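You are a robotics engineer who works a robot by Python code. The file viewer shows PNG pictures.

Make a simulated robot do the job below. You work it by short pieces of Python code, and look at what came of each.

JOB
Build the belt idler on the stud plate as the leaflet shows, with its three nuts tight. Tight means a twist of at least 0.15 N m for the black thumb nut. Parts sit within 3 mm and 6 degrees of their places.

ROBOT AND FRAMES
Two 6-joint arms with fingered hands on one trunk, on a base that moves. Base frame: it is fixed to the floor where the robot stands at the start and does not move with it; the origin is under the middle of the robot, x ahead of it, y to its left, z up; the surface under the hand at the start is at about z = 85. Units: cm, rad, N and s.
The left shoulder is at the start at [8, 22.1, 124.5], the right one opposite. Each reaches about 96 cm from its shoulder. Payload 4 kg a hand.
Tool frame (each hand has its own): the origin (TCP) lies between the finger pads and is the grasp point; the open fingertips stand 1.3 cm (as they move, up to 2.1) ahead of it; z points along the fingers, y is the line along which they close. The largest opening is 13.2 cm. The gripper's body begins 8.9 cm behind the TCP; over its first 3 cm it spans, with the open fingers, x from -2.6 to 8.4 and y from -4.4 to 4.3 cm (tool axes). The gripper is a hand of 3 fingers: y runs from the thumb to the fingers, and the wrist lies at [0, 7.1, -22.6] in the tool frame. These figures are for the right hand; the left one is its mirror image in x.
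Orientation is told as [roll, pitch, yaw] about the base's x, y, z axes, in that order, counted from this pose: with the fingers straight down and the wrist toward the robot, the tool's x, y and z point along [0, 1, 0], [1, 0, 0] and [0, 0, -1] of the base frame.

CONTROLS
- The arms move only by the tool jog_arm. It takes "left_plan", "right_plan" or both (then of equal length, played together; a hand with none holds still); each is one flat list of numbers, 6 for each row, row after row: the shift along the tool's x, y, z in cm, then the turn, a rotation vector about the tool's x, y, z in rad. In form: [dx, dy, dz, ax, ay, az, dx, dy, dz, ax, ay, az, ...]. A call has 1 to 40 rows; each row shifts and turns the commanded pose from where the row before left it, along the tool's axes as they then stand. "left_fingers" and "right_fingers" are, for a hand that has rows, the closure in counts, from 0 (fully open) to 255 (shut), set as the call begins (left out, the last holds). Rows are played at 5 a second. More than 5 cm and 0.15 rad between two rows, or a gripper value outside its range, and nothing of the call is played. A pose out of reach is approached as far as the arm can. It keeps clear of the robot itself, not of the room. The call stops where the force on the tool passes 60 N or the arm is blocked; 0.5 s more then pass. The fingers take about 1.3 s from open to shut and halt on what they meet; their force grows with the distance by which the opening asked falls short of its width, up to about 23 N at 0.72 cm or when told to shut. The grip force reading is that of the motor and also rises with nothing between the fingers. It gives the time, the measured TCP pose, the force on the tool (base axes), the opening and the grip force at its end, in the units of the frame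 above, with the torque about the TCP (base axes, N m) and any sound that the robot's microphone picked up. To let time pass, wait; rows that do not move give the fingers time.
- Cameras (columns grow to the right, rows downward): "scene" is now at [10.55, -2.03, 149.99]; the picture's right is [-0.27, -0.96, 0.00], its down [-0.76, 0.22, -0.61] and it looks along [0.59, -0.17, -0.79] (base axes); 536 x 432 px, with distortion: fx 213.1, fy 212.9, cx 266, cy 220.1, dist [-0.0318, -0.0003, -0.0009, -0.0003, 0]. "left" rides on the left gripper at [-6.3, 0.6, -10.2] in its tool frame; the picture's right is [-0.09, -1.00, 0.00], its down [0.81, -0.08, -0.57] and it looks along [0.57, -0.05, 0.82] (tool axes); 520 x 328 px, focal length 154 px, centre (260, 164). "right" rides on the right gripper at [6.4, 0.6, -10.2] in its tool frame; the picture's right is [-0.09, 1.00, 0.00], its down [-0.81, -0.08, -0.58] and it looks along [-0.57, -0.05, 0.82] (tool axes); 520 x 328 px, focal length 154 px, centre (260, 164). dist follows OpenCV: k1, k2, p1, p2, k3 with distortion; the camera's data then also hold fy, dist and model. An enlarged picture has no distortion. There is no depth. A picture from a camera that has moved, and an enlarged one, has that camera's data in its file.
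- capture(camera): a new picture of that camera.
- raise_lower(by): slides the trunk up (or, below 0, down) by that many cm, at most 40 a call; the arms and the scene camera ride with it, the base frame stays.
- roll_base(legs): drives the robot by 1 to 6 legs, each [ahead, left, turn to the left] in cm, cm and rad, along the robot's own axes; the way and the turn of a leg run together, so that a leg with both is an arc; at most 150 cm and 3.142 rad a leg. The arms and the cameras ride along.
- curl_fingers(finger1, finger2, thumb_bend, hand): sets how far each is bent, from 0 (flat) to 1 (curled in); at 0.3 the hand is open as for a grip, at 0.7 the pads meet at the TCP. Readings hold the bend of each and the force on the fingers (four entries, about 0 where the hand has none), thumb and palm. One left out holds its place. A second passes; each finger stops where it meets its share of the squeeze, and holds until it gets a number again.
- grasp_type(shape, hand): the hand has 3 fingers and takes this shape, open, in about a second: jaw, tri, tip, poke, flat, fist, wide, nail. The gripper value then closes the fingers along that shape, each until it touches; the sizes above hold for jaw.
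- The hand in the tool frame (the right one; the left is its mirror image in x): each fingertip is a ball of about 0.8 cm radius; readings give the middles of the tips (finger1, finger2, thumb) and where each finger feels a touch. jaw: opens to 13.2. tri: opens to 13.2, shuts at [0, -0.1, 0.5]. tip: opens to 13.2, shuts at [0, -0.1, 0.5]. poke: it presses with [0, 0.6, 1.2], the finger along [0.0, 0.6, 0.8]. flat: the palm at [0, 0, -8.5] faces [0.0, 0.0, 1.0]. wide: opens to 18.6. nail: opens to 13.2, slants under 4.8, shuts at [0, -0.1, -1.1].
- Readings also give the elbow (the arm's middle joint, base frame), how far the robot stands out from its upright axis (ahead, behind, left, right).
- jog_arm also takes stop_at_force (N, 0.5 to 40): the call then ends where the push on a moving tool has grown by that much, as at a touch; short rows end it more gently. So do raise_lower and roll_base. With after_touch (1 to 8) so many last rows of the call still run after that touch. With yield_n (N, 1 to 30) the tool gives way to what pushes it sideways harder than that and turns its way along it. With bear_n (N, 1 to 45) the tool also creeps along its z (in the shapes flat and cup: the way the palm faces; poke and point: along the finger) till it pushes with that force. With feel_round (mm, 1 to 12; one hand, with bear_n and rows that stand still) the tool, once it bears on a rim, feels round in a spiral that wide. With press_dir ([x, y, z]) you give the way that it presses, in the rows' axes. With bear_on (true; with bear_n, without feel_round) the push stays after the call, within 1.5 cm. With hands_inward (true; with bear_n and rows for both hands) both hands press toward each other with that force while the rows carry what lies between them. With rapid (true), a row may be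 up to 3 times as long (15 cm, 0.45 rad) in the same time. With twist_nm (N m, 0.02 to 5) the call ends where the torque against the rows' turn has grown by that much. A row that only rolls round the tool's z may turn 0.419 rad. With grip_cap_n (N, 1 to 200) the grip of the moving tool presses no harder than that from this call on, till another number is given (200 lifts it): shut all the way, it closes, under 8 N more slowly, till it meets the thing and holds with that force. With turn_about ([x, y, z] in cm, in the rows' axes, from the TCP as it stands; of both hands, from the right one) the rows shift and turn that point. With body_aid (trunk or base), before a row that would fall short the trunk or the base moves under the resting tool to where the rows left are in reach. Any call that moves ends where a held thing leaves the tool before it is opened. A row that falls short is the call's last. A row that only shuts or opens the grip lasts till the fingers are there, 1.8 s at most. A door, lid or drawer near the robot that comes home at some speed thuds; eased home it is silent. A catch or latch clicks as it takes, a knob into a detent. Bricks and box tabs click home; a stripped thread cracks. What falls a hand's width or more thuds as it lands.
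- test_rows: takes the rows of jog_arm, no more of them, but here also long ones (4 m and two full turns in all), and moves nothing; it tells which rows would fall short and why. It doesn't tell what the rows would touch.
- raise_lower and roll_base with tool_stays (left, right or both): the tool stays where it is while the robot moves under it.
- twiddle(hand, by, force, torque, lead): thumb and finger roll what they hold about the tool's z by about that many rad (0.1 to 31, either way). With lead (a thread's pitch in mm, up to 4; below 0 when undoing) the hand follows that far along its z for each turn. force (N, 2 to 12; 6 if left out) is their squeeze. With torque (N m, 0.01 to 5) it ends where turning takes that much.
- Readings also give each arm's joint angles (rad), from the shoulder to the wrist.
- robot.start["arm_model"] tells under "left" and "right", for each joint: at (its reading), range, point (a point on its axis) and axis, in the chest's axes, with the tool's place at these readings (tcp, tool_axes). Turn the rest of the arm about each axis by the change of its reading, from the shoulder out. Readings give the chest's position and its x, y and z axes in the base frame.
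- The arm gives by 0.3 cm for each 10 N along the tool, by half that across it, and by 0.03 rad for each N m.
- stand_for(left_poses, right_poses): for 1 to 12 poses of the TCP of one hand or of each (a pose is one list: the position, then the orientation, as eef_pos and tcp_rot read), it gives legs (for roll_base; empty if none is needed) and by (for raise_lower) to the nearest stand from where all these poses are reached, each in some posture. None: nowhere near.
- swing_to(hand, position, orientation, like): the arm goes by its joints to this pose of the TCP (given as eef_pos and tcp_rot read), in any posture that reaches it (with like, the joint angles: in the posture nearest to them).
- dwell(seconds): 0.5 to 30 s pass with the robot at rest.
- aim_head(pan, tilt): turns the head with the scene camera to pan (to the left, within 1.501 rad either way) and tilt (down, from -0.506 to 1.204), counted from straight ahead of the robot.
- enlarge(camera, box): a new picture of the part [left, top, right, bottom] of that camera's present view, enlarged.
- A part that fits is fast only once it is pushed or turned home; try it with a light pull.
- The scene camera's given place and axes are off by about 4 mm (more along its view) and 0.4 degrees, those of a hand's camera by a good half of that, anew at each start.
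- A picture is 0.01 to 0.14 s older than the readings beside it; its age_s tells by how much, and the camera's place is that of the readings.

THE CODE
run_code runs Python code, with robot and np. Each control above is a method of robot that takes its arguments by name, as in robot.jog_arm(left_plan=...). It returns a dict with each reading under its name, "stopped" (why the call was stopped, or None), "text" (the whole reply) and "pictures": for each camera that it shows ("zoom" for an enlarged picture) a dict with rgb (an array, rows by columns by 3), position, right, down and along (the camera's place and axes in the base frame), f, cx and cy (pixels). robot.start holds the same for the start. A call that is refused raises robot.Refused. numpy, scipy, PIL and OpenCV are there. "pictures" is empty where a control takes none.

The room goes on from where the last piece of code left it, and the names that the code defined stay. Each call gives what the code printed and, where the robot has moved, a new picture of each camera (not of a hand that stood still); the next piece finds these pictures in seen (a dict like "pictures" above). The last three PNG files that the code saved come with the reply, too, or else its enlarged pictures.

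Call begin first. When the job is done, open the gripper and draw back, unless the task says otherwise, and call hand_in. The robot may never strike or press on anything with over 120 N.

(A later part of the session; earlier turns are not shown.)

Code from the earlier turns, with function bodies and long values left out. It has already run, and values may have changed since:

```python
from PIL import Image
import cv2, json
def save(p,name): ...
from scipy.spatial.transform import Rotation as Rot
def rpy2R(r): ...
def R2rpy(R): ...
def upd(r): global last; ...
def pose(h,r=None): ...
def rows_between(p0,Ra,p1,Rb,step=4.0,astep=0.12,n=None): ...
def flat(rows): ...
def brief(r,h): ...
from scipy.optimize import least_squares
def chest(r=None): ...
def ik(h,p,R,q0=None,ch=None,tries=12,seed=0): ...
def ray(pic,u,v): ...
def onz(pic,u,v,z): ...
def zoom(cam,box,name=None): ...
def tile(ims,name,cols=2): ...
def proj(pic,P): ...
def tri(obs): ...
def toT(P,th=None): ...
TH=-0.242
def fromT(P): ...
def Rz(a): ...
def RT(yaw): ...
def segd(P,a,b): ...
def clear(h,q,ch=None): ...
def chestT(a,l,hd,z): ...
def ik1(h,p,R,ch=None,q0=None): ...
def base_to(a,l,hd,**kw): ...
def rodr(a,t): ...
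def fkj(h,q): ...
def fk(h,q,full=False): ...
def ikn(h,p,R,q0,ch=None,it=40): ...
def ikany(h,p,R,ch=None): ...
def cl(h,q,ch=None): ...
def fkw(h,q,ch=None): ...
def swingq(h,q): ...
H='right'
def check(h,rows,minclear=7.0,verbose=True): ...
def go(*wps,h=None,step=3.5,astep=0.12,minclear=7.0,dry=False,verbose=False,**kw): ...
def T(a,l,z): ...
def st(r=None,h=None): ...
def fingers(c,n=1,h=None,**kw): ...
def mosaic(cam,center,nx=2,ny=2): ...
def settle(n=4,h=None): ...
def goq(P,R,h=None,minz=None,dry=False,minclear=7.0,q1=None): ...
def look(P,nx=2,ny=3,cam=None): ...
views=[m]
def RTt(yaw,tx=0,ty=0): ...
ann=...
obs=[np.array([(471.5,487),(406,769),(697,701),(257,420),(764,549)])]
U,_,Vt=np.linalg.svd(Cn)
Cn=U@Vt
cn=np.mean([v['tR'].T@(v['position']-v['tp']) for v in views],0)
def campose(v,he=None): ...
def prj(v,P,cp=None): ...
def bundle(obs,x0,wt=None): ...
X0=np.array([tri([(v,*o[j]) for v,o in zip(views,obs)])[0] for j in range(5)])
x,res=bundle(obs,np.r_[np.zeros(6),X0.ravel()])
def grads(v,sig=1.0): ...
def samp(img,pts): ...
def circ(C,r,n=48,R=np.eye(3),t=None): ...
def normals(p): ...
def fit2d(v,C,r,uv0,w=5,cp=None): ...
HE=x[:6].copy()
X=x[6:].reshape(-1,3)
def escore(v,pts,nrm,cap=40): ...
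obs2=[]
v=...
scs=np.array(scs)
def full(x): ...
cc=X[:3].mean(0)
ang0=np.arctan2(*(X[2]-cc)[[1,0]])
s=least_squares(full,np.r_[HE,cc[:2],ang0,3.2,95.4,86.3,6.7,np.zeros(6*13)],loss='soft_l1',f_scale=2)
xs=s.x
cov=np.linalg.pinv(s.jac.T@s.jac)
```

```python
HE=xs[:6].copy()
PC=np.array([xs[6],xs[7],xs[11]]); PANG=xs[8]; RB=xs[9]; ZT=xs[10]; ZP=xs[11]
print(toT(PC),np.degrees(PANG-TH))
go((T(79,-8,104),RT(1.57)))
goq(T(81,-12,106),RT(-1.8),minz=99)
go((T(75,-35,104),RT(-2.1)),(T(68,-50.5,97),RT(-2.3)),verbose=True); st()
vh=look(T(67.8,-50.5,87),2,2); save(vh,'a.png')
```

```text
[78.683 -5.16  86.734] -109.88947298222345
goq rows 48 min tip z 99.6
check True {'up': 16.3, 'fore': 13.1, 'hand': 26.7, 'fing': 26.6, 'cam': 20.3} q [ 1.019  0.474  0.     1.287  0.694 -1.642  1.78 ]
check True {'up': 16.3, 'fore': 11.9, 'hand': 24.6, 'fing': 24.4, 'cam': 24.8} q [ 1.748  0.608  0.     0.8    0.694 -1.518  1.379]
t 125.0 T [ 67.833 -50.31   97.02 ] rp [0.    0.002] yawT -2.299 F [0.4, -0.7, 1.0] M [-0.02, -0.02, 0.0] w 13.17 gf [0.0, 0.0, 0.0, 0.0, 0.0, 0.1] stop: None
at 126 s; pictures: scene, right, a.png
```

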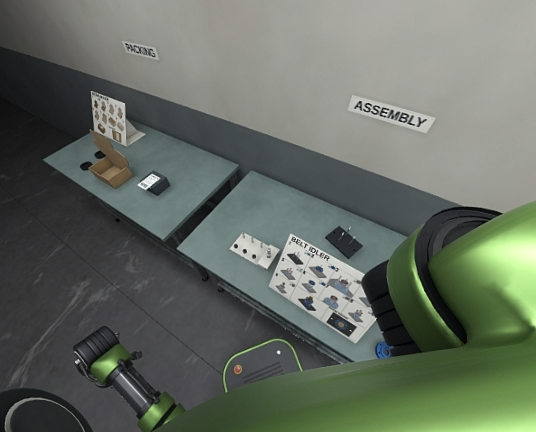

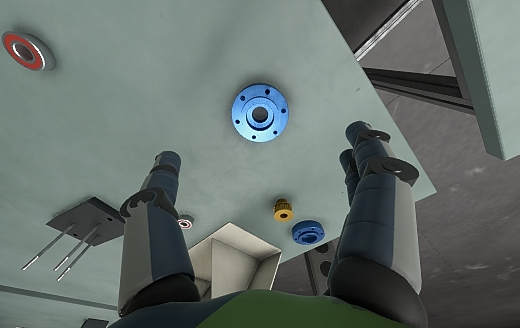

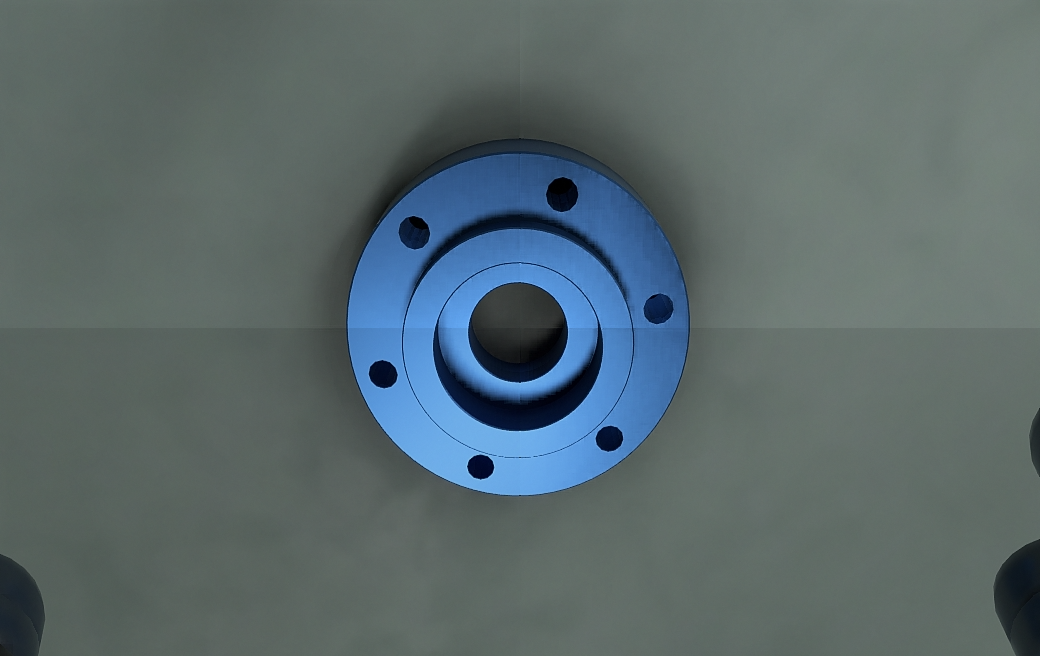

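```python
def edgepts(v,P,cp,w,closed=True,thr=1.5):
    p=prj(v,P,cp)
    if closed: n=normals(p)
    else:
        d=np.gradient(p,axis=0); n=np.c_[d[:,1],-d[:,0]]; n/=np.linalg.norm(n,axis=1)[:,None]
    s=np.arange(-w,w+1e-6,0.25); Q=p[:,None]+s[None,:,None]*n[:,None]
    gx,gy=grads(v); g=np.linalg.norm(samp(gx,Q)*n[:,None,0:1]+samp(gy,Q)*n[:,None,1:2],axis=-1)
    k=(g*np.exp(-0.5*(s/(w*1.2))**2)).argmax(1); gm=g[np.arange(len(p)),k]
    ok=(gm>thr)&(k>0)&(k<len(s)-1)
    return p+s[k][:,None]*n,n,ok
def fitmodel(vs,model,x0,ws=(6,3,2),prior=None,cps=None,thr=1.5):
    """model(x,k)-> list of (points,closed); prior=(mean,sigma)"""
    if not isinstance(vs,list): vs=[vs]; cps=[cps] if cps is not None else None
    cps=cps or [campose(v) for v in vs]; x=np.array(x0,float)
    for w in ws:
        E=[[edgepts(v,P,cp,w,c,thr) for P,c in model(x,k)] for k,(v,cp) in enumerate(zip(vs,cps))]
        def f(x):
            out=[]
            for k,(v,cp) in enumerate(zip(vs,cps)):
                for (P,c),(q,n,ok) in zip(model(x,k),E[k]): out.append((((prj(v,P,cp)-q)*n).sum(1))[ok])
            if prior is not None: out.append((x-prior[0])/prior[1]*0.5)
            return np.concatenate(out)
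        s=least_squares(f,x,loss='cauchy',f_scale=max(0.6,w/4)); x=s.x
    r=f(x); return x,dict(med=round(float(np.median(np.abs(r))),2),inl=round(float((np.abs(r)<1).mean()),2),n=len(r))
def overlay(v,curves,name=None,cp=None,crop=None,scale=1,gain=1.0):
    im=np.clip((v['rgb']/255.)**(1/gain)*255,0,255).astype(np.uint8); o=np.zeros(2)
    pts=[prj(v,c[0] if isinstance(c,tuple) else c,cp).reshape(-1,2) for c in curves]
    if crop:
        A=np.concatenate(pts); o=np.maximum(np.floor(A.min(0)-crop),0).astype(int); e=np.ceil(A.max(0)+crop).astype(int); im=im[o[1]:e[1],o[0]:e[0]]
    im=cv2.resize(np.ascontiguousarray(im),None,fx=scale,fy=scale,interpolation=cv2.INTER_CUBIC)
    for p in pts:
        for q in (p-o+0.5)*scale-0.5: cv2.circle(im,(int(round(q[0]*8)),int(round(q[1]*8))),6,(255,255,0),-1,cv2.LINE_AA,3)
    if name: Image.fromarray(im).save(name)
    return im
def unz(v,u,vv,z,cp=None):
    o,Rc=cp or campose(v); d=Rc@[(u-v['cx'])/v['f'],(vv-v['cy'])/v['f'],1]; return o+d*(z-o[2])/d[2]
def holes6(C,ang,R=np.eye(3)): return np.array([np.asarray(C)+R@[RB*np.cos(ang+k*np.pi/3),RB*np.sin(ang+k*np.pi/3),0] for k in range(6)])
def init_h(v,pts,cp=None):
    """pts: hole pixels, any order"""
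    best=None
    P=np.array([unz(v,a,b,87 if cp is None and False else (cp or campose(v))[0][2]-15,cp) for a,b in pts]); c0=P.mean(0)
    for ang in np.arange(0,1.05,0.2):
        f=lambda x:np.array([d[np.linalg.norm(d,axis=1).argmin()] for d in [prj(v,holes6(x[:3],x[3]),cp)-p for p in np.array(pts)]]).ravel()
        s=least_squares(f,np.r_[c0,ang])
        if best is None or s.cost<best.cost: best=s
    return best.x,best.cost
x0,c=init_h(vh,[(562,194),(658,308),(609,438),(481,467),(383,374),(414,232)]); print(x0,c,toT(x0))
def mh(x,k=0):
    C=x[:3]; Z=np.array([0,0,1.])
    return [(circ(h,x[4],24),True) for h in holes6(C,x[3])]+[(circ(C,x[5],120),True),(circ(C+Z*x[6],x[7],90),True),(circ(C+Z*x[6],x[8],90),True),(circ(C+Z*x[9],x[10],60),True)]
xh,info=fitmodel(vh,mh,np.r_[x0,0.33,3.85,0.5,2.55,1.86,-0.7,1.15],ws=(8,5,3,2)); print(xh,info)
overlay(vh,mh(xh),'a.png',crop=40,scale=2)
print('bottom rim',[np.linalg.norm((unz(vh,520,138.5,z)-xh[:3])[:2]) for z in (85,85.2,85.4,85.6)])
```

```text
[ 53.596 -65.075  87.077   0.74 ] 0.6160624908378955 [ 67.629 -50.335  87.077]
[ 53.598 -65.065  87.06    0.739   0.314   3.72    0.564   2.456   1.816  -0.606   1.12 ] {'med': 0.23, 'inl': 0.94, 'n': 502}
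bottom rim [np.float64(3.719992855586879), np.float64(3.745343212486058), np.float64(3.770693624360757), np.float64(3.7960440901095738)]
at 126 s; pictures: a.png
```

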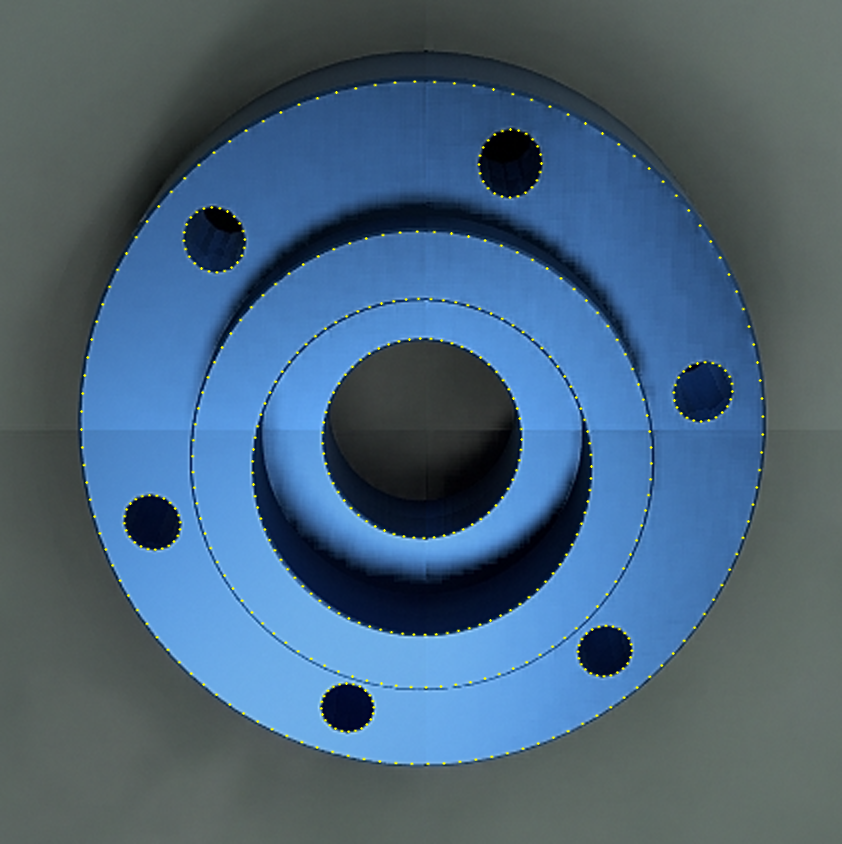

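```python
cn=np.array([6.39,0.6,-10.14])
def cptool(): return cn+Cn@HE[:3], Cn@Rot.from_rotvec(HE[3:6]).as_matrix()
def tcpv(v):
    o,Rc=campose(v); ot,Rt=cptool(); R=Rc@Rt.T; return o-R@ot,R
def gorel(v,P,R,step=3.5,astep=0.12,n=None,tail=0,**kw):
    p0,Ra=tcpv(v); rows=rows_between(p0,Ra,P,R,step,astep,n)+[[0]*6]*tail
    if not check(H,rows,7.0,False): raise RuntimeError('path check failed')
    r=upd(robot.jog_arm(**{H+'_plan':flat(rows)},**kw))
    if r['stopped']: print('STOPPED',r['stopped'])
    return r
def shift(d,rot=(0,0,0),step=3.5,n=None,tail=0,**kw):
    p0,Ra=pose(H); rows=rows_between(p0,Ra,p0+np.array(d,float),Rot.from_rotvec(rot).as_matrix()@Ra,step,0.12,n)+[[0]*6]*tail
    if not check(H,rows,7.0,False): raise RuntimeError('path check failed')
    r=upd(robot.jog_arm(**{H+'_plan':flat(rows)},**kw))
    if r['stopped']: print('STOPPED',r['stopped'])
    return r
def Ry(yaw): return rpy2R([0,0,yaw])
def cnt(w): return int(np.clip(np.interp(w,[0,1.87,3.85,8.12,13.2],[255,220,180,100,0]),0,255))
HS=xh[4:].copy()
def mh(x,k=0):
    C=x[:3]; R=Rot.from_rotvec([x[4],x[5],0]).as_matrix() if len(x)>4 else np.eye(3); Z=R[:,2]
    return [(circ(h,HS[0],24,R),True) for h in holes6(C,x[3],R)]+[(circ(C,HS[1],120,R),True),(circ(C+Z*HS[2],HS[3],90,R),True),(circ(C+Z*HS[2],HS[4],90,R),True),(circ(C+Z*HS[5],HS[6],60,R),True)]
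yaw=xh[3]-np.pi
print(np.degrees(yaw-TH))
gorel(vh,[xh[0],xh[1],90.0],Ry(yaw),right_fingers=cnt(10.0)); st()
v=look(xh[:3],2,2)
x2,info=fitmodel(v,mh,np.r_[xh[:4],0,0],ws=(14,8,5,3,2)); print(x2,info,tcpv(v)[0],R2rpy(tcpv(v)[1]))
overlay(v,mh(x2),'a.png')
```

```text
-123.82030614722171
row 2 IK fails [ 1.744  0.706  0.     0.435  0.667 -1.39   1.113] [ 67.688 -50.295  89.842]
check False {'up': 21.6, 'fore': 17.8, 'hand': 29.4, 'fing': 29.5, 'cam': 29.1} q [ 1.744  0.706  0.     0.435  0.667 -1.39   1.113]
Traceback (most recent call last):
  File "code25", line 26, in <module>
    gorel(vh,[xh[0],xh[1],90.0],Ry(yaw),right_fingers=cnt(10.0)); st()
    ~~~~~^^^^^^^^^^^^^^^^^^^^^^^^^^^^^^^^^^^^^^^^^^^^^^^^^^^^^^^
  File "code25", line 8, in gorel
    if not check(H,rows,7.0,False): raise RuntimeError('path check failed')
                                    ^^^^^^^^^^^^^^^^^^^^^^^^^^^^^^^^^^^^^^^
RuntimeError: path check failed
at 126 s; pictures: none, as the robot has not moved
```

```python
def scanz(P,R,zs=(157,155,153,151,149,147,145,142,139),base=None):
    c,C=chest() if base is None else chestT(*base,157)
    for z in zs:
        ch=(np.array([c[0],c[1],z]),C); q=ikany(H,P,R,ch)
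        if q is not None: print(z,q,cl(H,q,ch))
print(chest()[0]); scanz([xh[0],xh[1],86.8],Ry(yaw))
r=upd(robot.raise_lower(by=-6)); st()
go(([xh[0],xh[1],90.0],Ry(yaw)),right_fingers=cnt(10.0),verbose=True); st()
v=look(xh[:3],2,2)
x2,info=fitmodel(v,mh,np.r_[xh[:4],0,0],ws=(14,8,5,3,2)); print(x2,info,tcpv(v)[0],R2rpy(tcpv(v)[1]))
overlay(v,mh(x2),'a.png')
```

```text
[  1.32  -5.9  157.41]
151 [ 1.746  0.727  0.     0.471  0.678 -1.437  1.142] {'up': 18.1, 'fore': 15.6, 'hand': 31.3, 'fing': 31.8, 'cam': 31.2}
149 [ 1.746  0.663  0.     0.653  0.672 -1.53   1.217] {'up': 15.5, 'fore': 14.2, 'hand': 31.3, 'fing': 31.8, 'cam': 31.2}
147 [ 1.746  0.628  0.     0.777  0.671 -1.599  1.272] {'up': 13.9, 'fore': 13.0, 'hand': 31.3, 'fing': 31.8, 'cam': 31.2}
145 [ 1.746  0.606  0.     0.875  0.674 -1.659  1.32 ] {'up': 12.8, 'fore': 12.1, 'hand': 31.3, 'fing': 31.8, 'cam': 31.2}
142 [ 1.746  0.588  0.     0.995  0.682 -1.738  1.384] {'up': 11.4, 'fore': 10.9, 'hand': 31.3, 'fing': 31.8, 'cam': 31.2}
139 [ 1.745  0.582  0.     1.092  0.694 -1.808  1.443] {'up': 10.0, 'fore': 9.8, 'hand': 31.3, 'fing': 31.8, 'cam': 31.2}
t 126.8 T [ 67.795 -50.196  91.06 ] rp [0.003 0.   ] yawT -2.299 F [0.6, -0.4, -0.2] M [-0.02, 0.03, 0.01] w 13.17 gf [0.0, 0.0, 0.1, 0.0, 0.0, 0.0] stop: None
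check True {'up': 16.4, 'fore': 14.4, 'hand': 30.2, 'fing': 30.6, 'cam': 29.9} q [ 1.746  0.64   0.     0.72   0.671 -1.564  1.244]
t 127.7 T [ 67.646 -50.428  89.89 ] rp [0.001 0.001] yawT -2.158 F [0.3, -0.5, 0.4] M [0.01, 0.02, 0.0] w 9.96 gf [0.1, 0.1, 0.1, 0.0, 0.1, 0.0] stop: None
[ 53.704 -65.029  86.839   0.737  -0.003   0.004] {'med': 0.23, 'inl': 0.92, 'n': 492} [ 53.571 -65.099  89.805] [-0.001 -0.001 -2.404]
at 128 s; pictures: scene, right, left, a.png
```

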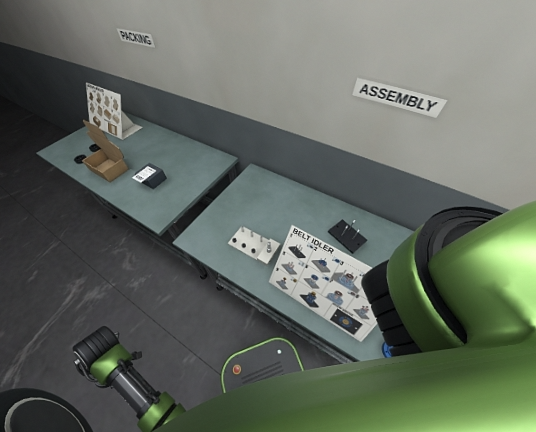

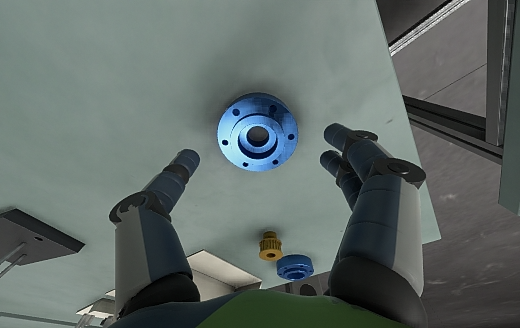

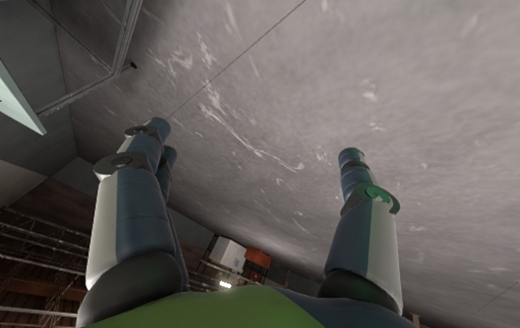

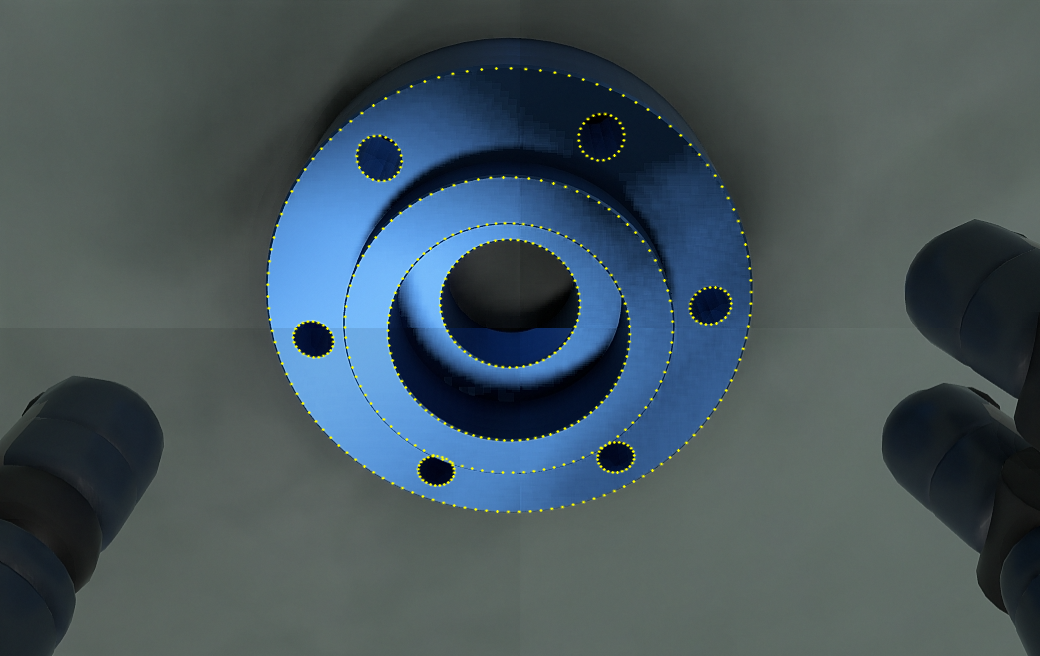

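```python
vh2=v
gorel(v,[x2[0],x2[1],89.8],Ry(x2[3]-np.pi))
r=upd(robot.raise_lower(by=-2.3)); st()
r=shift([0,0,-2.6],step=0.13,stop_at_force=2.0); st(); print(r['text'])
r=upd(robot.dwell(seconds=1.0)); st()
vh3=look(x2[:3],2,2)
x3,info=fitmodel(vh3,mh,x2,ws=(20,12,8,5,3,2)); print(x3,info,tcpv(vh3)[0],R2rpy(tcpv(vh3)[1]))
overlay(vh3,mh(x3),'a.png')
```

```text
t 129.9 T [ 67.676 -50.174  87.63 ] rp [0.001 0.001] yawT -2.158 F [-0.2, -1.0, 0.8] M [0.02, 0.01, 0.0] w 9.89 gf [0.0, 0.1, 0.1, 0.1, 0.0, 0.0] stop: None
STOPPED stopped in row 12 (right hand): the force on the tool changed by as much as was asked; the commanded pose now lies on the row's line, as far along as the tool got
t 132.9 T [ 67.833 -50.351  86.35 ] rp [ 0.001 -0.001] yawT -2.160 F [0.2, -0.3, 0.4] M [-0.01, 0.03, 0.02] w 9.86 gf [0.4, 0.3, 0.0, 0.1, 0.0, 0.0] stop: stopped in row 12 (right hand): the force on the tool changed by as much as was asked; the commanded pose now lies on the row's line, as far along as the tool got
time: 132.9
left_eef_pos: [-2.99, 45.14, 93.25]
left_tcp_rot: [0.374, -0.34, 0.597]
left_wrist_force: [-0.4, -0.7, 0.1]
left_moment: [-0.02, -0.02, 0.01]
left_gripper_width: 13.22
left_finger_force: 0.1
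left_shape: jaw
left_bend: [0.3, 0.3, 0.3]
left_finger forces: [0.0, 0.1, 0.0, 0.0, 0.0, 0.0]
left_fingertips: [[-1.19, 7.37, 0.51], [1.21, 7.36, 0.55], [0.03, -7.52, 0.45]]
left_joint angles: [0.579, -0.407, 0.0, 2.154, -0.482, -1.854, -0.567]
left_elbow: [-9.39, 5.81, 113.14]
right_eef_pos: [53.79, -65.14, 86.35]
right_tcp_rot: [0.001, -0.001, -2.402]
right_wrist_force: [0.2, -0.3, 0.4]
right_moment: [-0.01, 0.03, 0.02]
right_gripper_width: 9.86
right_finger_force: 0.0
right_shape: jaw
right_bend: [0.4, 0.4, 0.4]
right_finger forces: [0.4, 0.3, 0.0, 0.1, 0.0, 0.0]
right_fingertips: [[1.22, 5.81, 0.47], [-1.31, 5.83, 0.48], [0.02, -5.95, 0.51]]
right_touch: [[1.2, 6.18, 1.4], -, -]
right_joint angles: [1.745, 0.689, 0.0, 0.588, 0.674, -1.499, 1.194]
right_elbow: [33.62, -41.83, 122.6]
right joints allow a turn about the tool's z of: [1.571, -0.175]
trunk travel left (down, up): [-74.4, 9.6]
robot x, y, heading: [1.32, -5.74, 0.663]
stands out: [36.4, 29.0, 44.6, 88.2]
chest position: [1.36, -5.99, 149.12]
chest axes: [[0.788, 0.6157, -0.0002], [-0.6157, 0.788, 0.0016], [0.0012, -0.0012, 1.0]]
head pan, tilt: [-0.351, 0.951]
stopped in row 12 (right hand): the force on the tool changed by as much as was asked; the commanded pose now lies on the row's line, as far along as the tool got
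t 133.9 T [ 67.811 -50.346  86.38 ] rp [ 0.001 -0.001] yawT -2.158 F [0.5, -0.4, 2.0] M [-0.06, 0.05, 0.01] w 9.92 gf [1.1, 0.1, 0.0, 0.0, 0.0, 0.0] stop: None
[ 53.707 -65.055  86.99    0.738   0.      0.   ] {'med': 0.26, 'inl': 0.89, 'n': 462} [ 53.761 -65.149  86.464] [ 0.001 -0.003 -2.402]
at 134 s; pictures: scene, right, left, a.png
```

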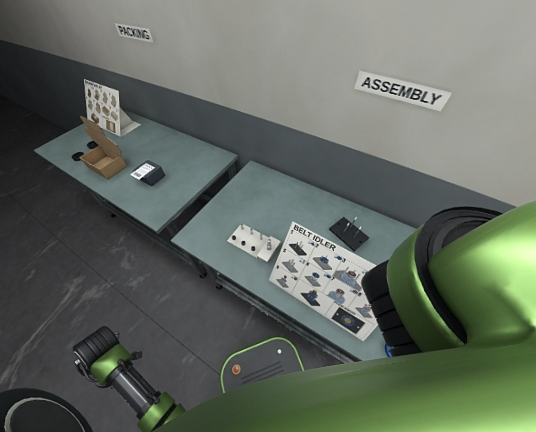

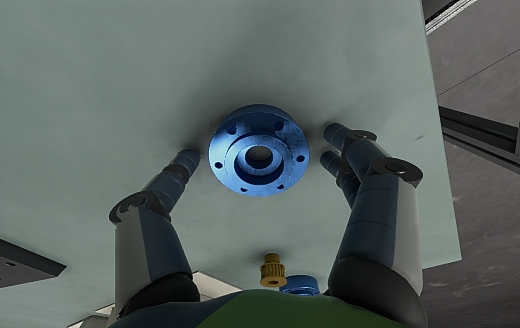

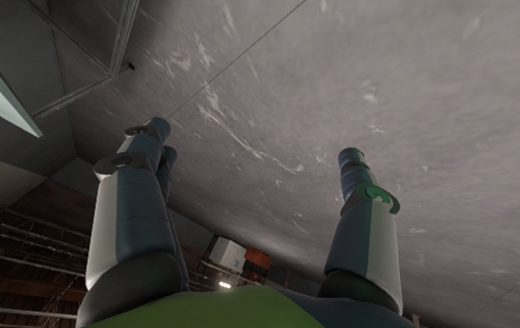

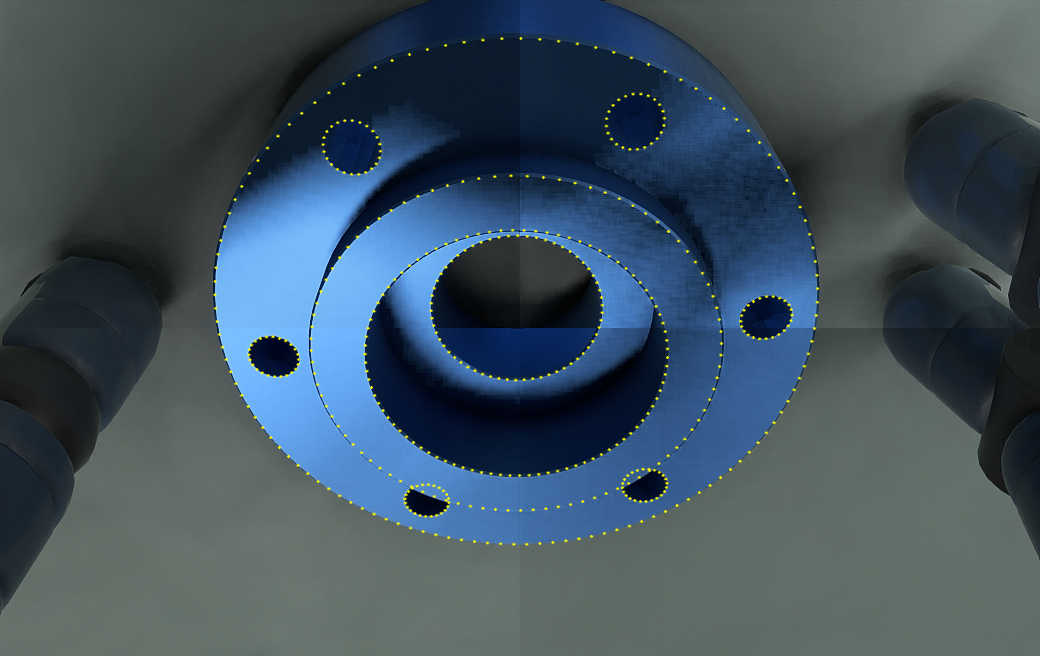

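```python
ZTAB=85.0
gorel(vh3,[x3[0],x3[1],86.95],Ry(x3[3]-np.pi)); st()
r=fingers(255,grip_cap_n=15); st(); print(r['right_fingertips'],r.get('right_touch'),r['right_finger_force'])
r=upd(robot.dwell(seconds=0.5)); st()
r=shift([0,0,3],step=0.6); st()
def toolview(v):
    """same picture, with the tool frame turned upright (x, -y, -z) as its world"""
    ot,Rt=cptool(); F=np.diag([1,-1,-1.]); return (F@ot,F@Rt)
v=look(pose(H)[0],2,2); cp=toolview(v)
xi,info=fitmodel(v,mh,[0,0,0.05,np.pi/2,0,0],ws=(20,12,8,5,3,2),cps=cp); print(xi,info,np.degrees(xi[3]))
overlay(v,mh(xi),'a.png',cp=cp)
```

```text
t 135.2 T [ 67.71  -50.227  86.77 ] rp [-0.001 -0.001] yawT -2.159 F [0.5, 0.4, 0.1] M [0.01, 0.04, 0.0] w 9.86 gf [0.1, 0.0, 0.0, 0.0, 0.0, 0.1] stop: None
t 137.0 T [ 67.685 -50.254  86.77 ] rp [-0.001 -0.003] yawT -2.159 F [-0.1, 0.4, -0.1] M [-0.05, 0.09, -0.04] w 6.78 gf [7.5, 7.4, 0.0, 0.0, 14.8, 0.0] stop: None
[[1.16, 4.23, 0.51], [-1.25, 4.05, 0.49], [-0.03, -4.41, 0.39]] [[1.0, 3.54, 0.46], [-1.0, 3.61, 0.56], [0.03, -3.83, 0.4]] 15.0
t 137.5 T [ 67.676 -50.256  86.77 ] rp [-0.001 -0.003] yawT -2.159 F [-0.8, 0.6, 0.7] M [-0.05, 0.03, 0.05] w 6.78 gf [7.5, 7.4, 0.0, 0.1, 14.9, 0.0] stop: None
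t 139.1 T [ 67.828 -50.291  89.9  ] rp [-0.001 -0.001] yawT -2.159 F [0.2, 0.1, -1.4] M [0.02, -0.02, -0.02] w 6.79 gf [7.6, 7.3, 0.0, 0.0, 14.8, 0.0] stop: None
[ 0.124  0.005  0.136  1.571  0.009 -0.002] {'med': 0.29, 'inl': 0.87, 'n': 462} 90.00072557853406
at 140 s; pictures: scene, right, a.png
```

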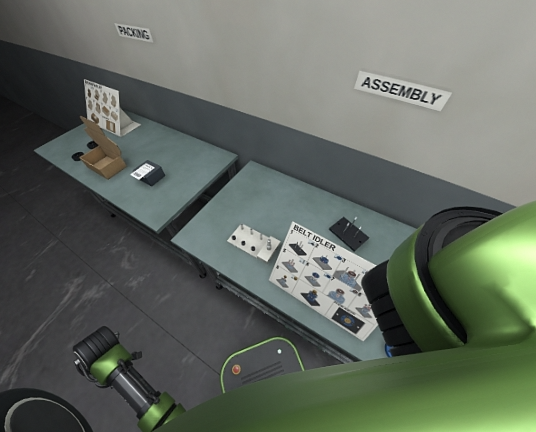

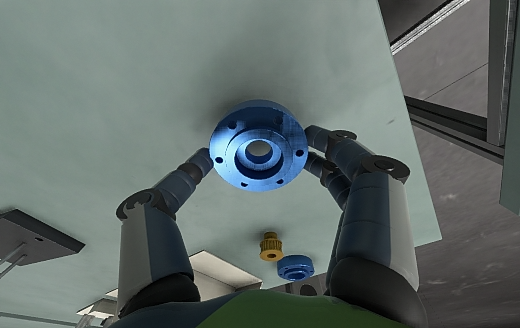

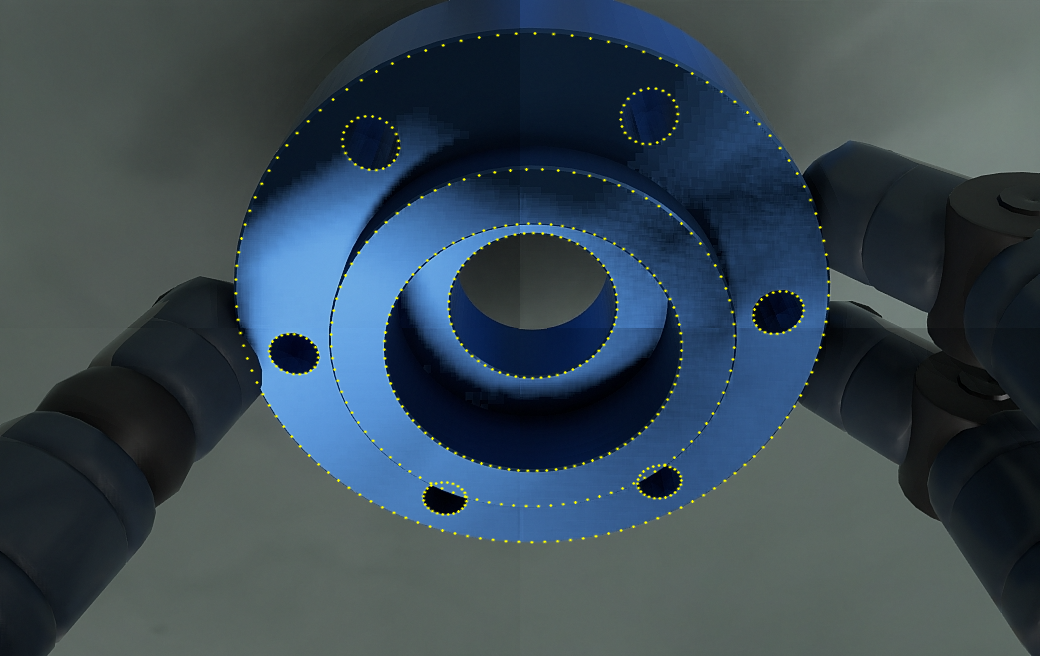

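```python
cpsV=[]
for k,v_ in enumerate(views):
    d=xs[13+6*k:19+6*k]; oc,Rc=campose(v_); cpsV.append((oc+d[:3],Rot.from_rotvec(d[3:]).as_matrix()@Rc))
Rp=Rz(PANG)
print([Rp.T@(unz(views[0],a,b,ZP,cpsV[0])-PC) for a,b in [(216,139),(913,346),(734,730),(188,608)]])
def line(a,b,n=40): return np.linspace(np.array(a,float),np.array(b,float),n)
def sil(c0,c1,r,o,n=20):
    ax=np.array(c1)-c0; s=np.cross(ax,np.array(c0)-o); s/=np.linalg.norm(s)
    return [(line(c0+s*r*k,c1+s*r*k,n),False) for k in (1,-1)]
def studs(C,R): return np.array([np.asarray(C)+R@[RB*np.cos(a),RB*np.sin(a),0] for a in (2*np.pi/3,4*np.pi/3,0)])
PS=np.array([8.05,5.6,0.28,0.585]); LS=ZT-ZP; RH=xs[12]
def plate_model(C,R,o,ps=None,tips=True,shafts=(2.8,7.2),holes=True):
    hx,hy,rs,rh=PS if ps is None else ps; W=lambda p:np.asarray(C)+R@np.array(p,float); Z=R[:,2]
    out=[(line(W([-hx+.3,s*hy,0]),W([hx-.3,s*hy,0]),60),False) for s in (1,-1)]+[(line(W([s*hx,-hy+.3,0]),W([s*hx,hy-.3,0]),40),False) for s in (1,-1)]
    if holes: out+=[(circ(W([s*RH,0,0]),rh,32,R),True) for s in (1,-1)]
    for s in studs(C,R):
        if tips: out.append((circ(s+Z*LS,0.205,24,R),True))
        if shafts: out+=sil(s+Z*shafts[0],s+Z*shafts[1],rs,o)
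    return out
ks=[0,2,4,5,6,9,11]
xp,info=fitmodel([views[k] for k in ks],lambda x,k:plate_model(PC,Rp,cpsV[ks[k]][0],x),PS,ws=(10,5,3,2),cps=[cpsV[k] for k in ks]); print(xp,info); PS=xp
overlay(views[4],plate_model(PC,Rp,cpsV[4][0]),'a.png',cp=cpsV[4])
r=upd(robot.raise_lower(by=8.2)); st()
scanz([PC[0],PC[1],88.6],Ry(PANG),zs=(157,155,153))
go((T(72,-40,101),RT(-2.1)),(T(79,-20,101),Ry(PANG)),([PC[0],PC[1],100.5],Ry(PANG)),verbose=True); st()
```

```text
[array([-7.891,  5.416,  0.   ]), array([7.901, 5.412, 0.   ]), array([ 7.919, -5.406,  0.   ]), array([-7.887, -5.414,  0.   ])]
[7.927 5.41  0.283 0.57 ] {'med': 0.26, 'inl': 0.86, 'n': 3096}
t 141.3 T [ 67.789 -50.342  97.92 ] rp [-0.001 -0.001] yawT -2.159 F [-0.4, 0.1, -1.8] M [0.01, 0.0, -0.02] w 6.79 gf [7.5, 7.5, 0.1, 0.0, 14.8, 0.1] stop: None
157 [ 0.885  0.454  0.     0.816  0.733 -1.106  1.652] {'up': 15.8, 'fore': 6.9, 'hand': 23.5, 'fing': 28.6, 'cam': 27.8}
155 [ 0.885  0.423  0.     0.929  0.708 -1.167  1.711] {'up': 14.2, 'fore': 5.0, 'hand': 23.5, 'fing': 28.6, 'cam': 27.8}
153 [ 0.884  0.4    0.     1.024  0.689 -1.223  1.762] {'up': 13.0, 'fore': 3.3, 'hand': 23.5, 'fing': 28.6, 'cam': 27.8}
check True {'up': 16.2, 'fore': 9.6, 'hand': 23.3, 'fing': 23.4, 'cam': 23.4} q [ 0.884  0.367  0.     1.298  0.651 -1.411  1.916]
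t 145.1 T [ 78.915  -5.406 100.95 ] rp [0.002 0.003] yawT -1.926 F [0.9, 0.2, -1.2] M [-0.01, 0.01, -0.01] w 6.79 gf [7.6, 7.5, 0.0, 0.0, 14.9, 0.0] stop: None
at 145 s; pictures: scene, right, left, a.png
```

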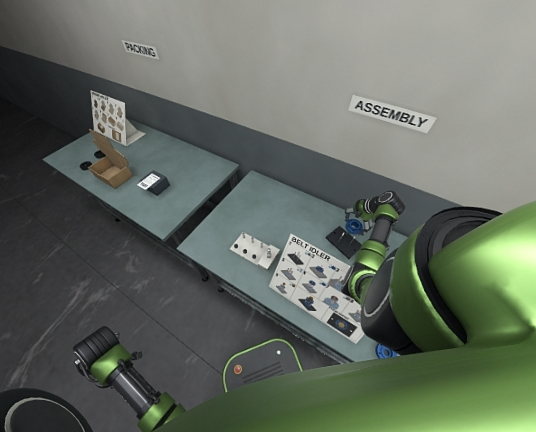

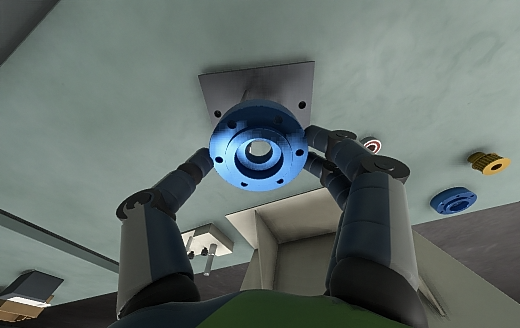

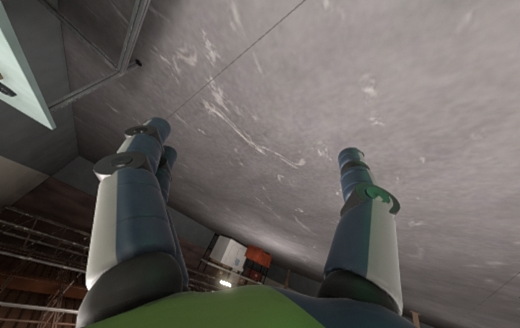

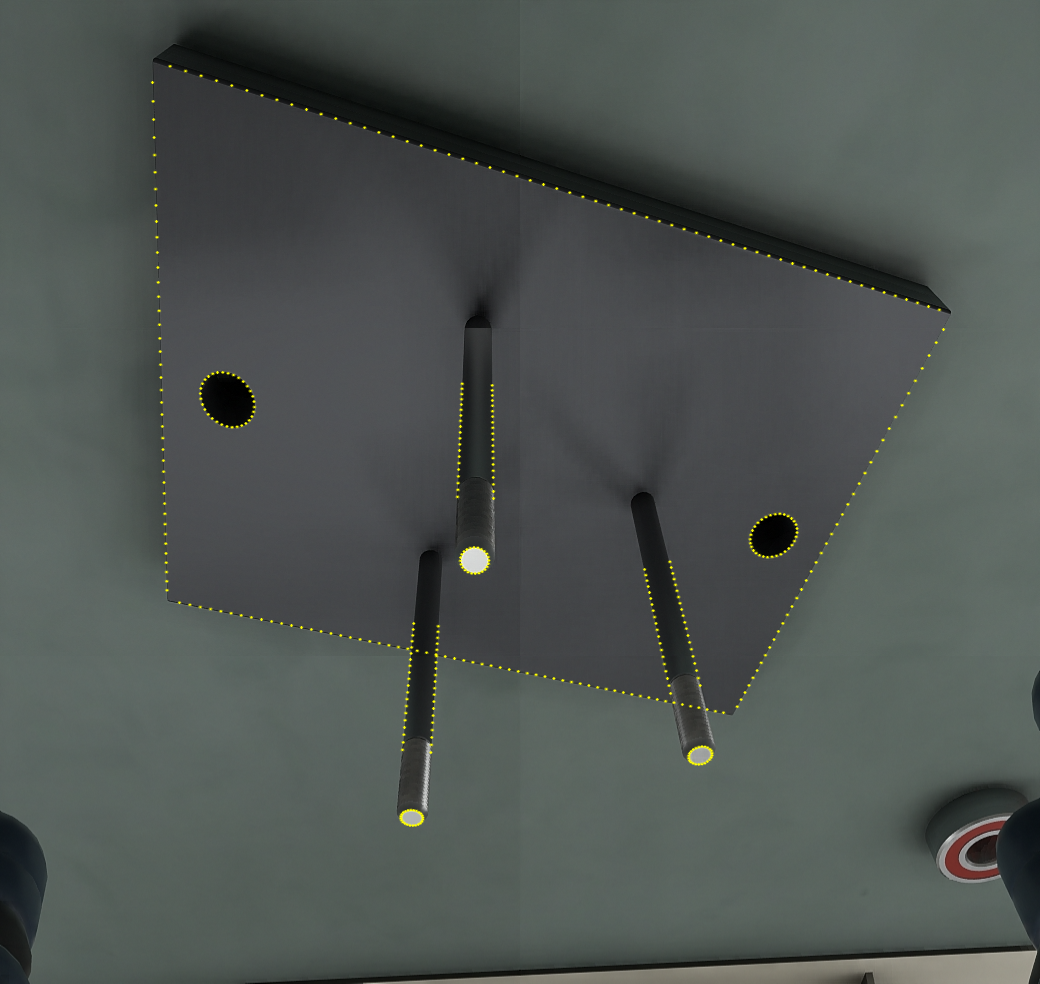

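```python
for l in (5,-5,-15,-25,-35,-45):
  for a in (3,1,-1,-3):
    best=None
    for z in (158,156,154,152,150,147,144,141,138):
        ch=chestT(a,l,0.9,z); qs=[ikany(H,[PC[0],PC[1],zz],Ry(PANG),ch) for zz in (88.4,92,96,100)]
        if any(q is None for q in qs) or qs[0][3]<0.5: continue
        c=[clear(H,q,ch) for q in qs]; m_=min(k['fore'] for k in c)
        if best is None or m_>best[0]: best=(round(m_,1),round(min(k['up'] for k in c),1),z,qs[0])
    print(a,l,best)
```

```text
3 5 (np.float64(8.4), np.float64(16.9), 158, array([ 1.079,  0.508,  0.   ,  0.684,  0.754, -1.177,  1.443]))
1 5 (np.float64(7.7), np.float64(16.2), 156, array([ 1.072,  0.557,  0.   ,  0.664,  0.747, -1.194,  1.469]))
-1 5 (np.float64(7.2), np.float64(15.8), 154, array([ 1.066,  0.615,  0.   ,  0.626,  0.742, -1.205,  1.488]))
-3 5 (np.float64(6.8), np.float64(15.5), 152, array([ 1.06 ,  0.682,  0.   ,  0.568,  0.74 , -1.208,  1.499]))
3 -5 (np.float64(7.8), np.float64(16.6), 158, array([ 0.885,  0.468,  0.   ,  0.75 ,  0.752, -1.073,  1.609]))
1 -5 (np.float64(9.0), np.float64(17.6), 158, array([ 0.886,  0.576,  0.   ,  0.563,  0.784, -1.016,  1.546]))
-1 -5 (np.float64(8.5), np.float64(17.1), 156, array([ 0.886,  0.634,  0.   ,  0.525,  0.775, -1.031,  1.561]))
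-3 -5 (np.float64(6.3), np.float64(15.1), 152, array([ 0.887,  0.636,  0.   ,  0.651,  0.728, -1.124,  1.66 ]))
3 -15 (np.float64(8.6), np.float64(16.6), 158, array([ 0.692,  0.524,  0.   ,  0.655,  0.755, -0.921,  1.733]))
1 -15 (np.float64(8.0), np.float64(16.0), 156, array([ 0.7  ,  0.575,  0.   ,  0.632,  0.742, -0.946,  1.75 ]))
-1 -15 (np.float64(7.5), np.float64(15.5), 154, array([ 0.707,  0.633,  0.   ,  0.592,  0.734, -0.964,  1.76 ]))
-3 -15 (np.float64(7.1), np.float64(15.2), 152, array([ 0.714,  0.702,  0.   ,  0.529,  0.732, -0.973,  1.759]))
3 -25 (np.float64(9.0), np.float64(15.4), 156, array([ 0.514,  0.639,  0.   ,  0.514,  0.735, -0.791,  1.87 ]))
1 -25 (np.float64(6.7), np.float64(13.2), 152, array([ 0.527,  0.632,  0.   ,  0.658,  0.662, -0.903,  1.974]))
-1 -25 (np.float64(6.3), np.float64(12.9), 150, array([ 0.54 ,  0.696,  0.   ,  0.604,  0.66 , -0.919,  1.97 ]))
-3 -25 (np.float64(5.3), np.float64(12.1), 147, array([ 0.551,  0.745,  0.   ,  0.605,  0.642, -0.966,  1.997]))
3 -35 (np.float64(5.7), np.float64(10.0), 147, array([ 0.358,  0.681,  0.   ,  0.723,  0.541, -0.904,  2.23 ]))
1 -35 (np.float64(6.8), np.float64(11.3), 147, array([ 0.375,  0.79 ,  0.   ,  0.52 ,  0.591, -0.834,  2.146]))
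-1 -35 (np.float64(6.0), np.float64(10.5), 144, array([ 0.391,  0.844,  0.   ,  0.508,  0.578, -0.878,  2.16 ]))
-3 -35 (np.float64(3.8), np.float64(7.8), 138, array([ 0.406,  0.862,  0.   ,  0.654,  0.524, -1.025,  2.249]))
3 -45 (np.float64(6.3), np.float64(9.2), 138, array([ 0.226,  0.896,  0.   ,  0.589,  0.438, -0.914,  2.424]))
1 -45 None
-1 -45 None
-3 -45 None
at 145 s; pictures: none, as the robot has not moved
```

```python
r=base_to(1.2,-5.3,0.905); r=upd(robot.raise_lower(by=0.7)); print(chest()[0]); scanz([PC[0],PC[1],88.4],Ry(PANG),zs=(158,))
go(([PC[0],PC[1],99.0],Ry(PANG))); st()
def look2(P,nx=2,ny=3,dv=0):
    upd(robot.dwell(seconds=0.5)); pic=robot.capture(camera=H)['pictures'][H]
    return mosaic(H,proj(pic,P)+[0,dv],nx,ny)
def fitplate(v,extra=None,keep=None,**kw):
    """camera pose from the plate; the picture's own pose is the prior"""
    o0,R0_=campose(v)
    def mod(x,k=0):
        R=Rot.from_rotvec(x[3:6]).as_matrix()@Rz(PANG); out=plate_model(PC+x[:3],R,o0,**kw)
        if extra: out+=extra(PC+x[:3],R,o0)
        return out
    x=np.zeros(6); m0=mod(x); masks=[keep(prj(v,P)) if keep else np.ones(len(P),bool) for P,c in m0]
    def mod2(x,k=0):
        out=[]
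        for (P,c),mk in zip(mod(x),masks):
            if mk.all(): out.append((P,c))
            else:
                ii=np.where(mk)[0]
                for seg in np.split(ii,np.where(np.diff(ii)>1)[0]+1):
                    if len(seg)>=3: out.append((P[seg],False))
        return out
    x,info=fitmodel(v,mod2,x,ws=(14,8,5,3,2),prior=(np.zeros(6),np.array([.3,.3,.15,.001,.001,.02])/3))
    return PC+x[:3],Rot.from_rotvec(x[3:6]).as_matrix()@Rz(PANG),mod2(x),x,info
v=look2(pose(H)[0],2,3,-22); save(v,'a.png')
```

```text
base [ 0.996 -5.285] 0.896 None
[  0.01  -5.51 157.73]
158 [ 0.886  0.554  0.     0.607  0.776 -1.027  1.565] {'up': 17.9, 'fore': 9.1, 'hand': 23.5, 'fing': 28.7, 'cam': 27.8}
t 147.9 T [78.746 -5.18  98.99 ] rp [-0.005  0.004] yawT -1.918 F [-0.2, 0.5, -1.7] M [0.03, 0.02, 0.01] w 6.79 gf [7.6, 7.4, 0.0, 0.0, 14.7, 0.1] stop: None
at 148 s; pictures: scene, right, left, a.png
```

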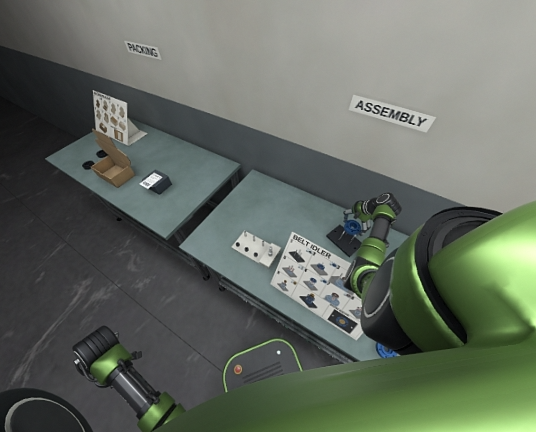

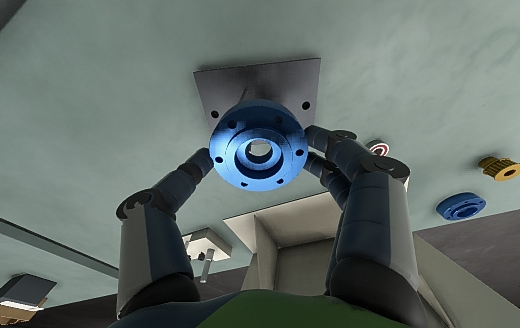

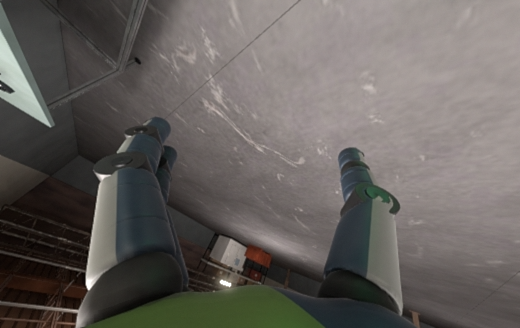

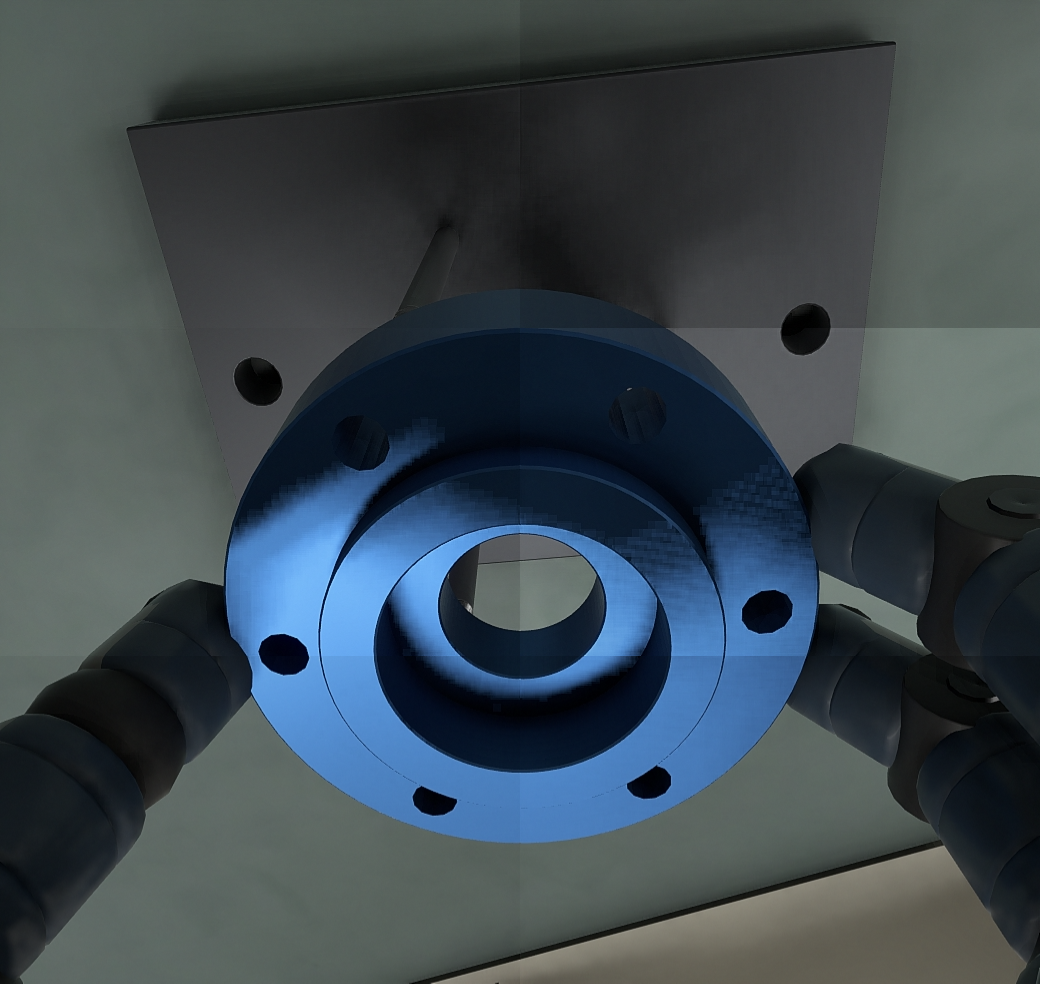

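```python
FL=np.diag([1,-1,-1.])
def hull_keep(v,curves,margin=6,rowmax=None):
    A=np.concatenate([prj(v,c) for c in curves]).astype(np.float32); hl=cv2.convexHull(A)
    Hh,W=v['rgb'].shape[:2]
    def keep(p):
        k=np.array([cv2.pointPolygonTest(hl,(float(a),float(b)),True)<-margin for a,b in p])
        k&=(p[:,0]>3)&(p[:,0]<W-4)&(p[:,1]>3)&(p[:,1]<Hh-4)
        if rowmax is not None: k&=(p[:,1]-v['cy'])/v['f']*154+164<rowmax
        return k
    return keep
def housing_in_hand(v):
    global xi
    cp=toolview(v); xi,info=fitmodel(v,mh,xi,ws=(10,5,3,2),cps=cp)
    p,R=tcpv(v); C=p+R@FL@xi[:3]; Rh=R@FL@Rot.from_rotvec([xi[4],xi[5],0]).as_matrix()@Rz(xi[3])
    return C,Rh,info
def measure_h(v,name='a.png',extra=None,**kw):
    C,Rh,info=housing_in_hand(v)
    keep=hull_keep(v,[circ(C,3.76,60,Rh),circ(C-2*Rh[:,2],3.76,60,Rh)],rowmax=124)
    Cp,Rpl,mod,x,info2=fitplate(v,keep=keep,extra=extra,**kw)
    B=C-2*Rh[:,2]; rel=Rpl.T@(B-Cp); e=Rot.from_matrix(Rpl.T@Rh).as_euler('xyz'); e[2]=(e[2]+np.pi/6)%(np.pi/3)-np.pi/6
    print('hand',xi,info,'plate',x,info2); print('housing bottom in plate frame',rel,'tilt/turn',e)
    if name: overlay(v,mod+[circ(h,HS[0],24,Rh) for h in holes6(C,0,Rh)],name)
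    return B,Rh,Cp,Rpl,rel,e
B,Rh,Cp,Rpl,rel,e=measure_h(v)
```

```text
hand [ 0.144  0.008  0.114  1.572  0.011 -0.   ] {'med': 0.27, 'inl': 0.89, 'n': 465} plate [-0.076 -0.029 -0.071 -0.     0.001  0.001] {'med': 0.19, 'inl': 0.95, 'n': 211}
housing bottom in plate frame [-0.004  0.086 10.444] tilt/turn [ 0.001 -0.015  0.003]
at 148 s; pictures: a.png
```

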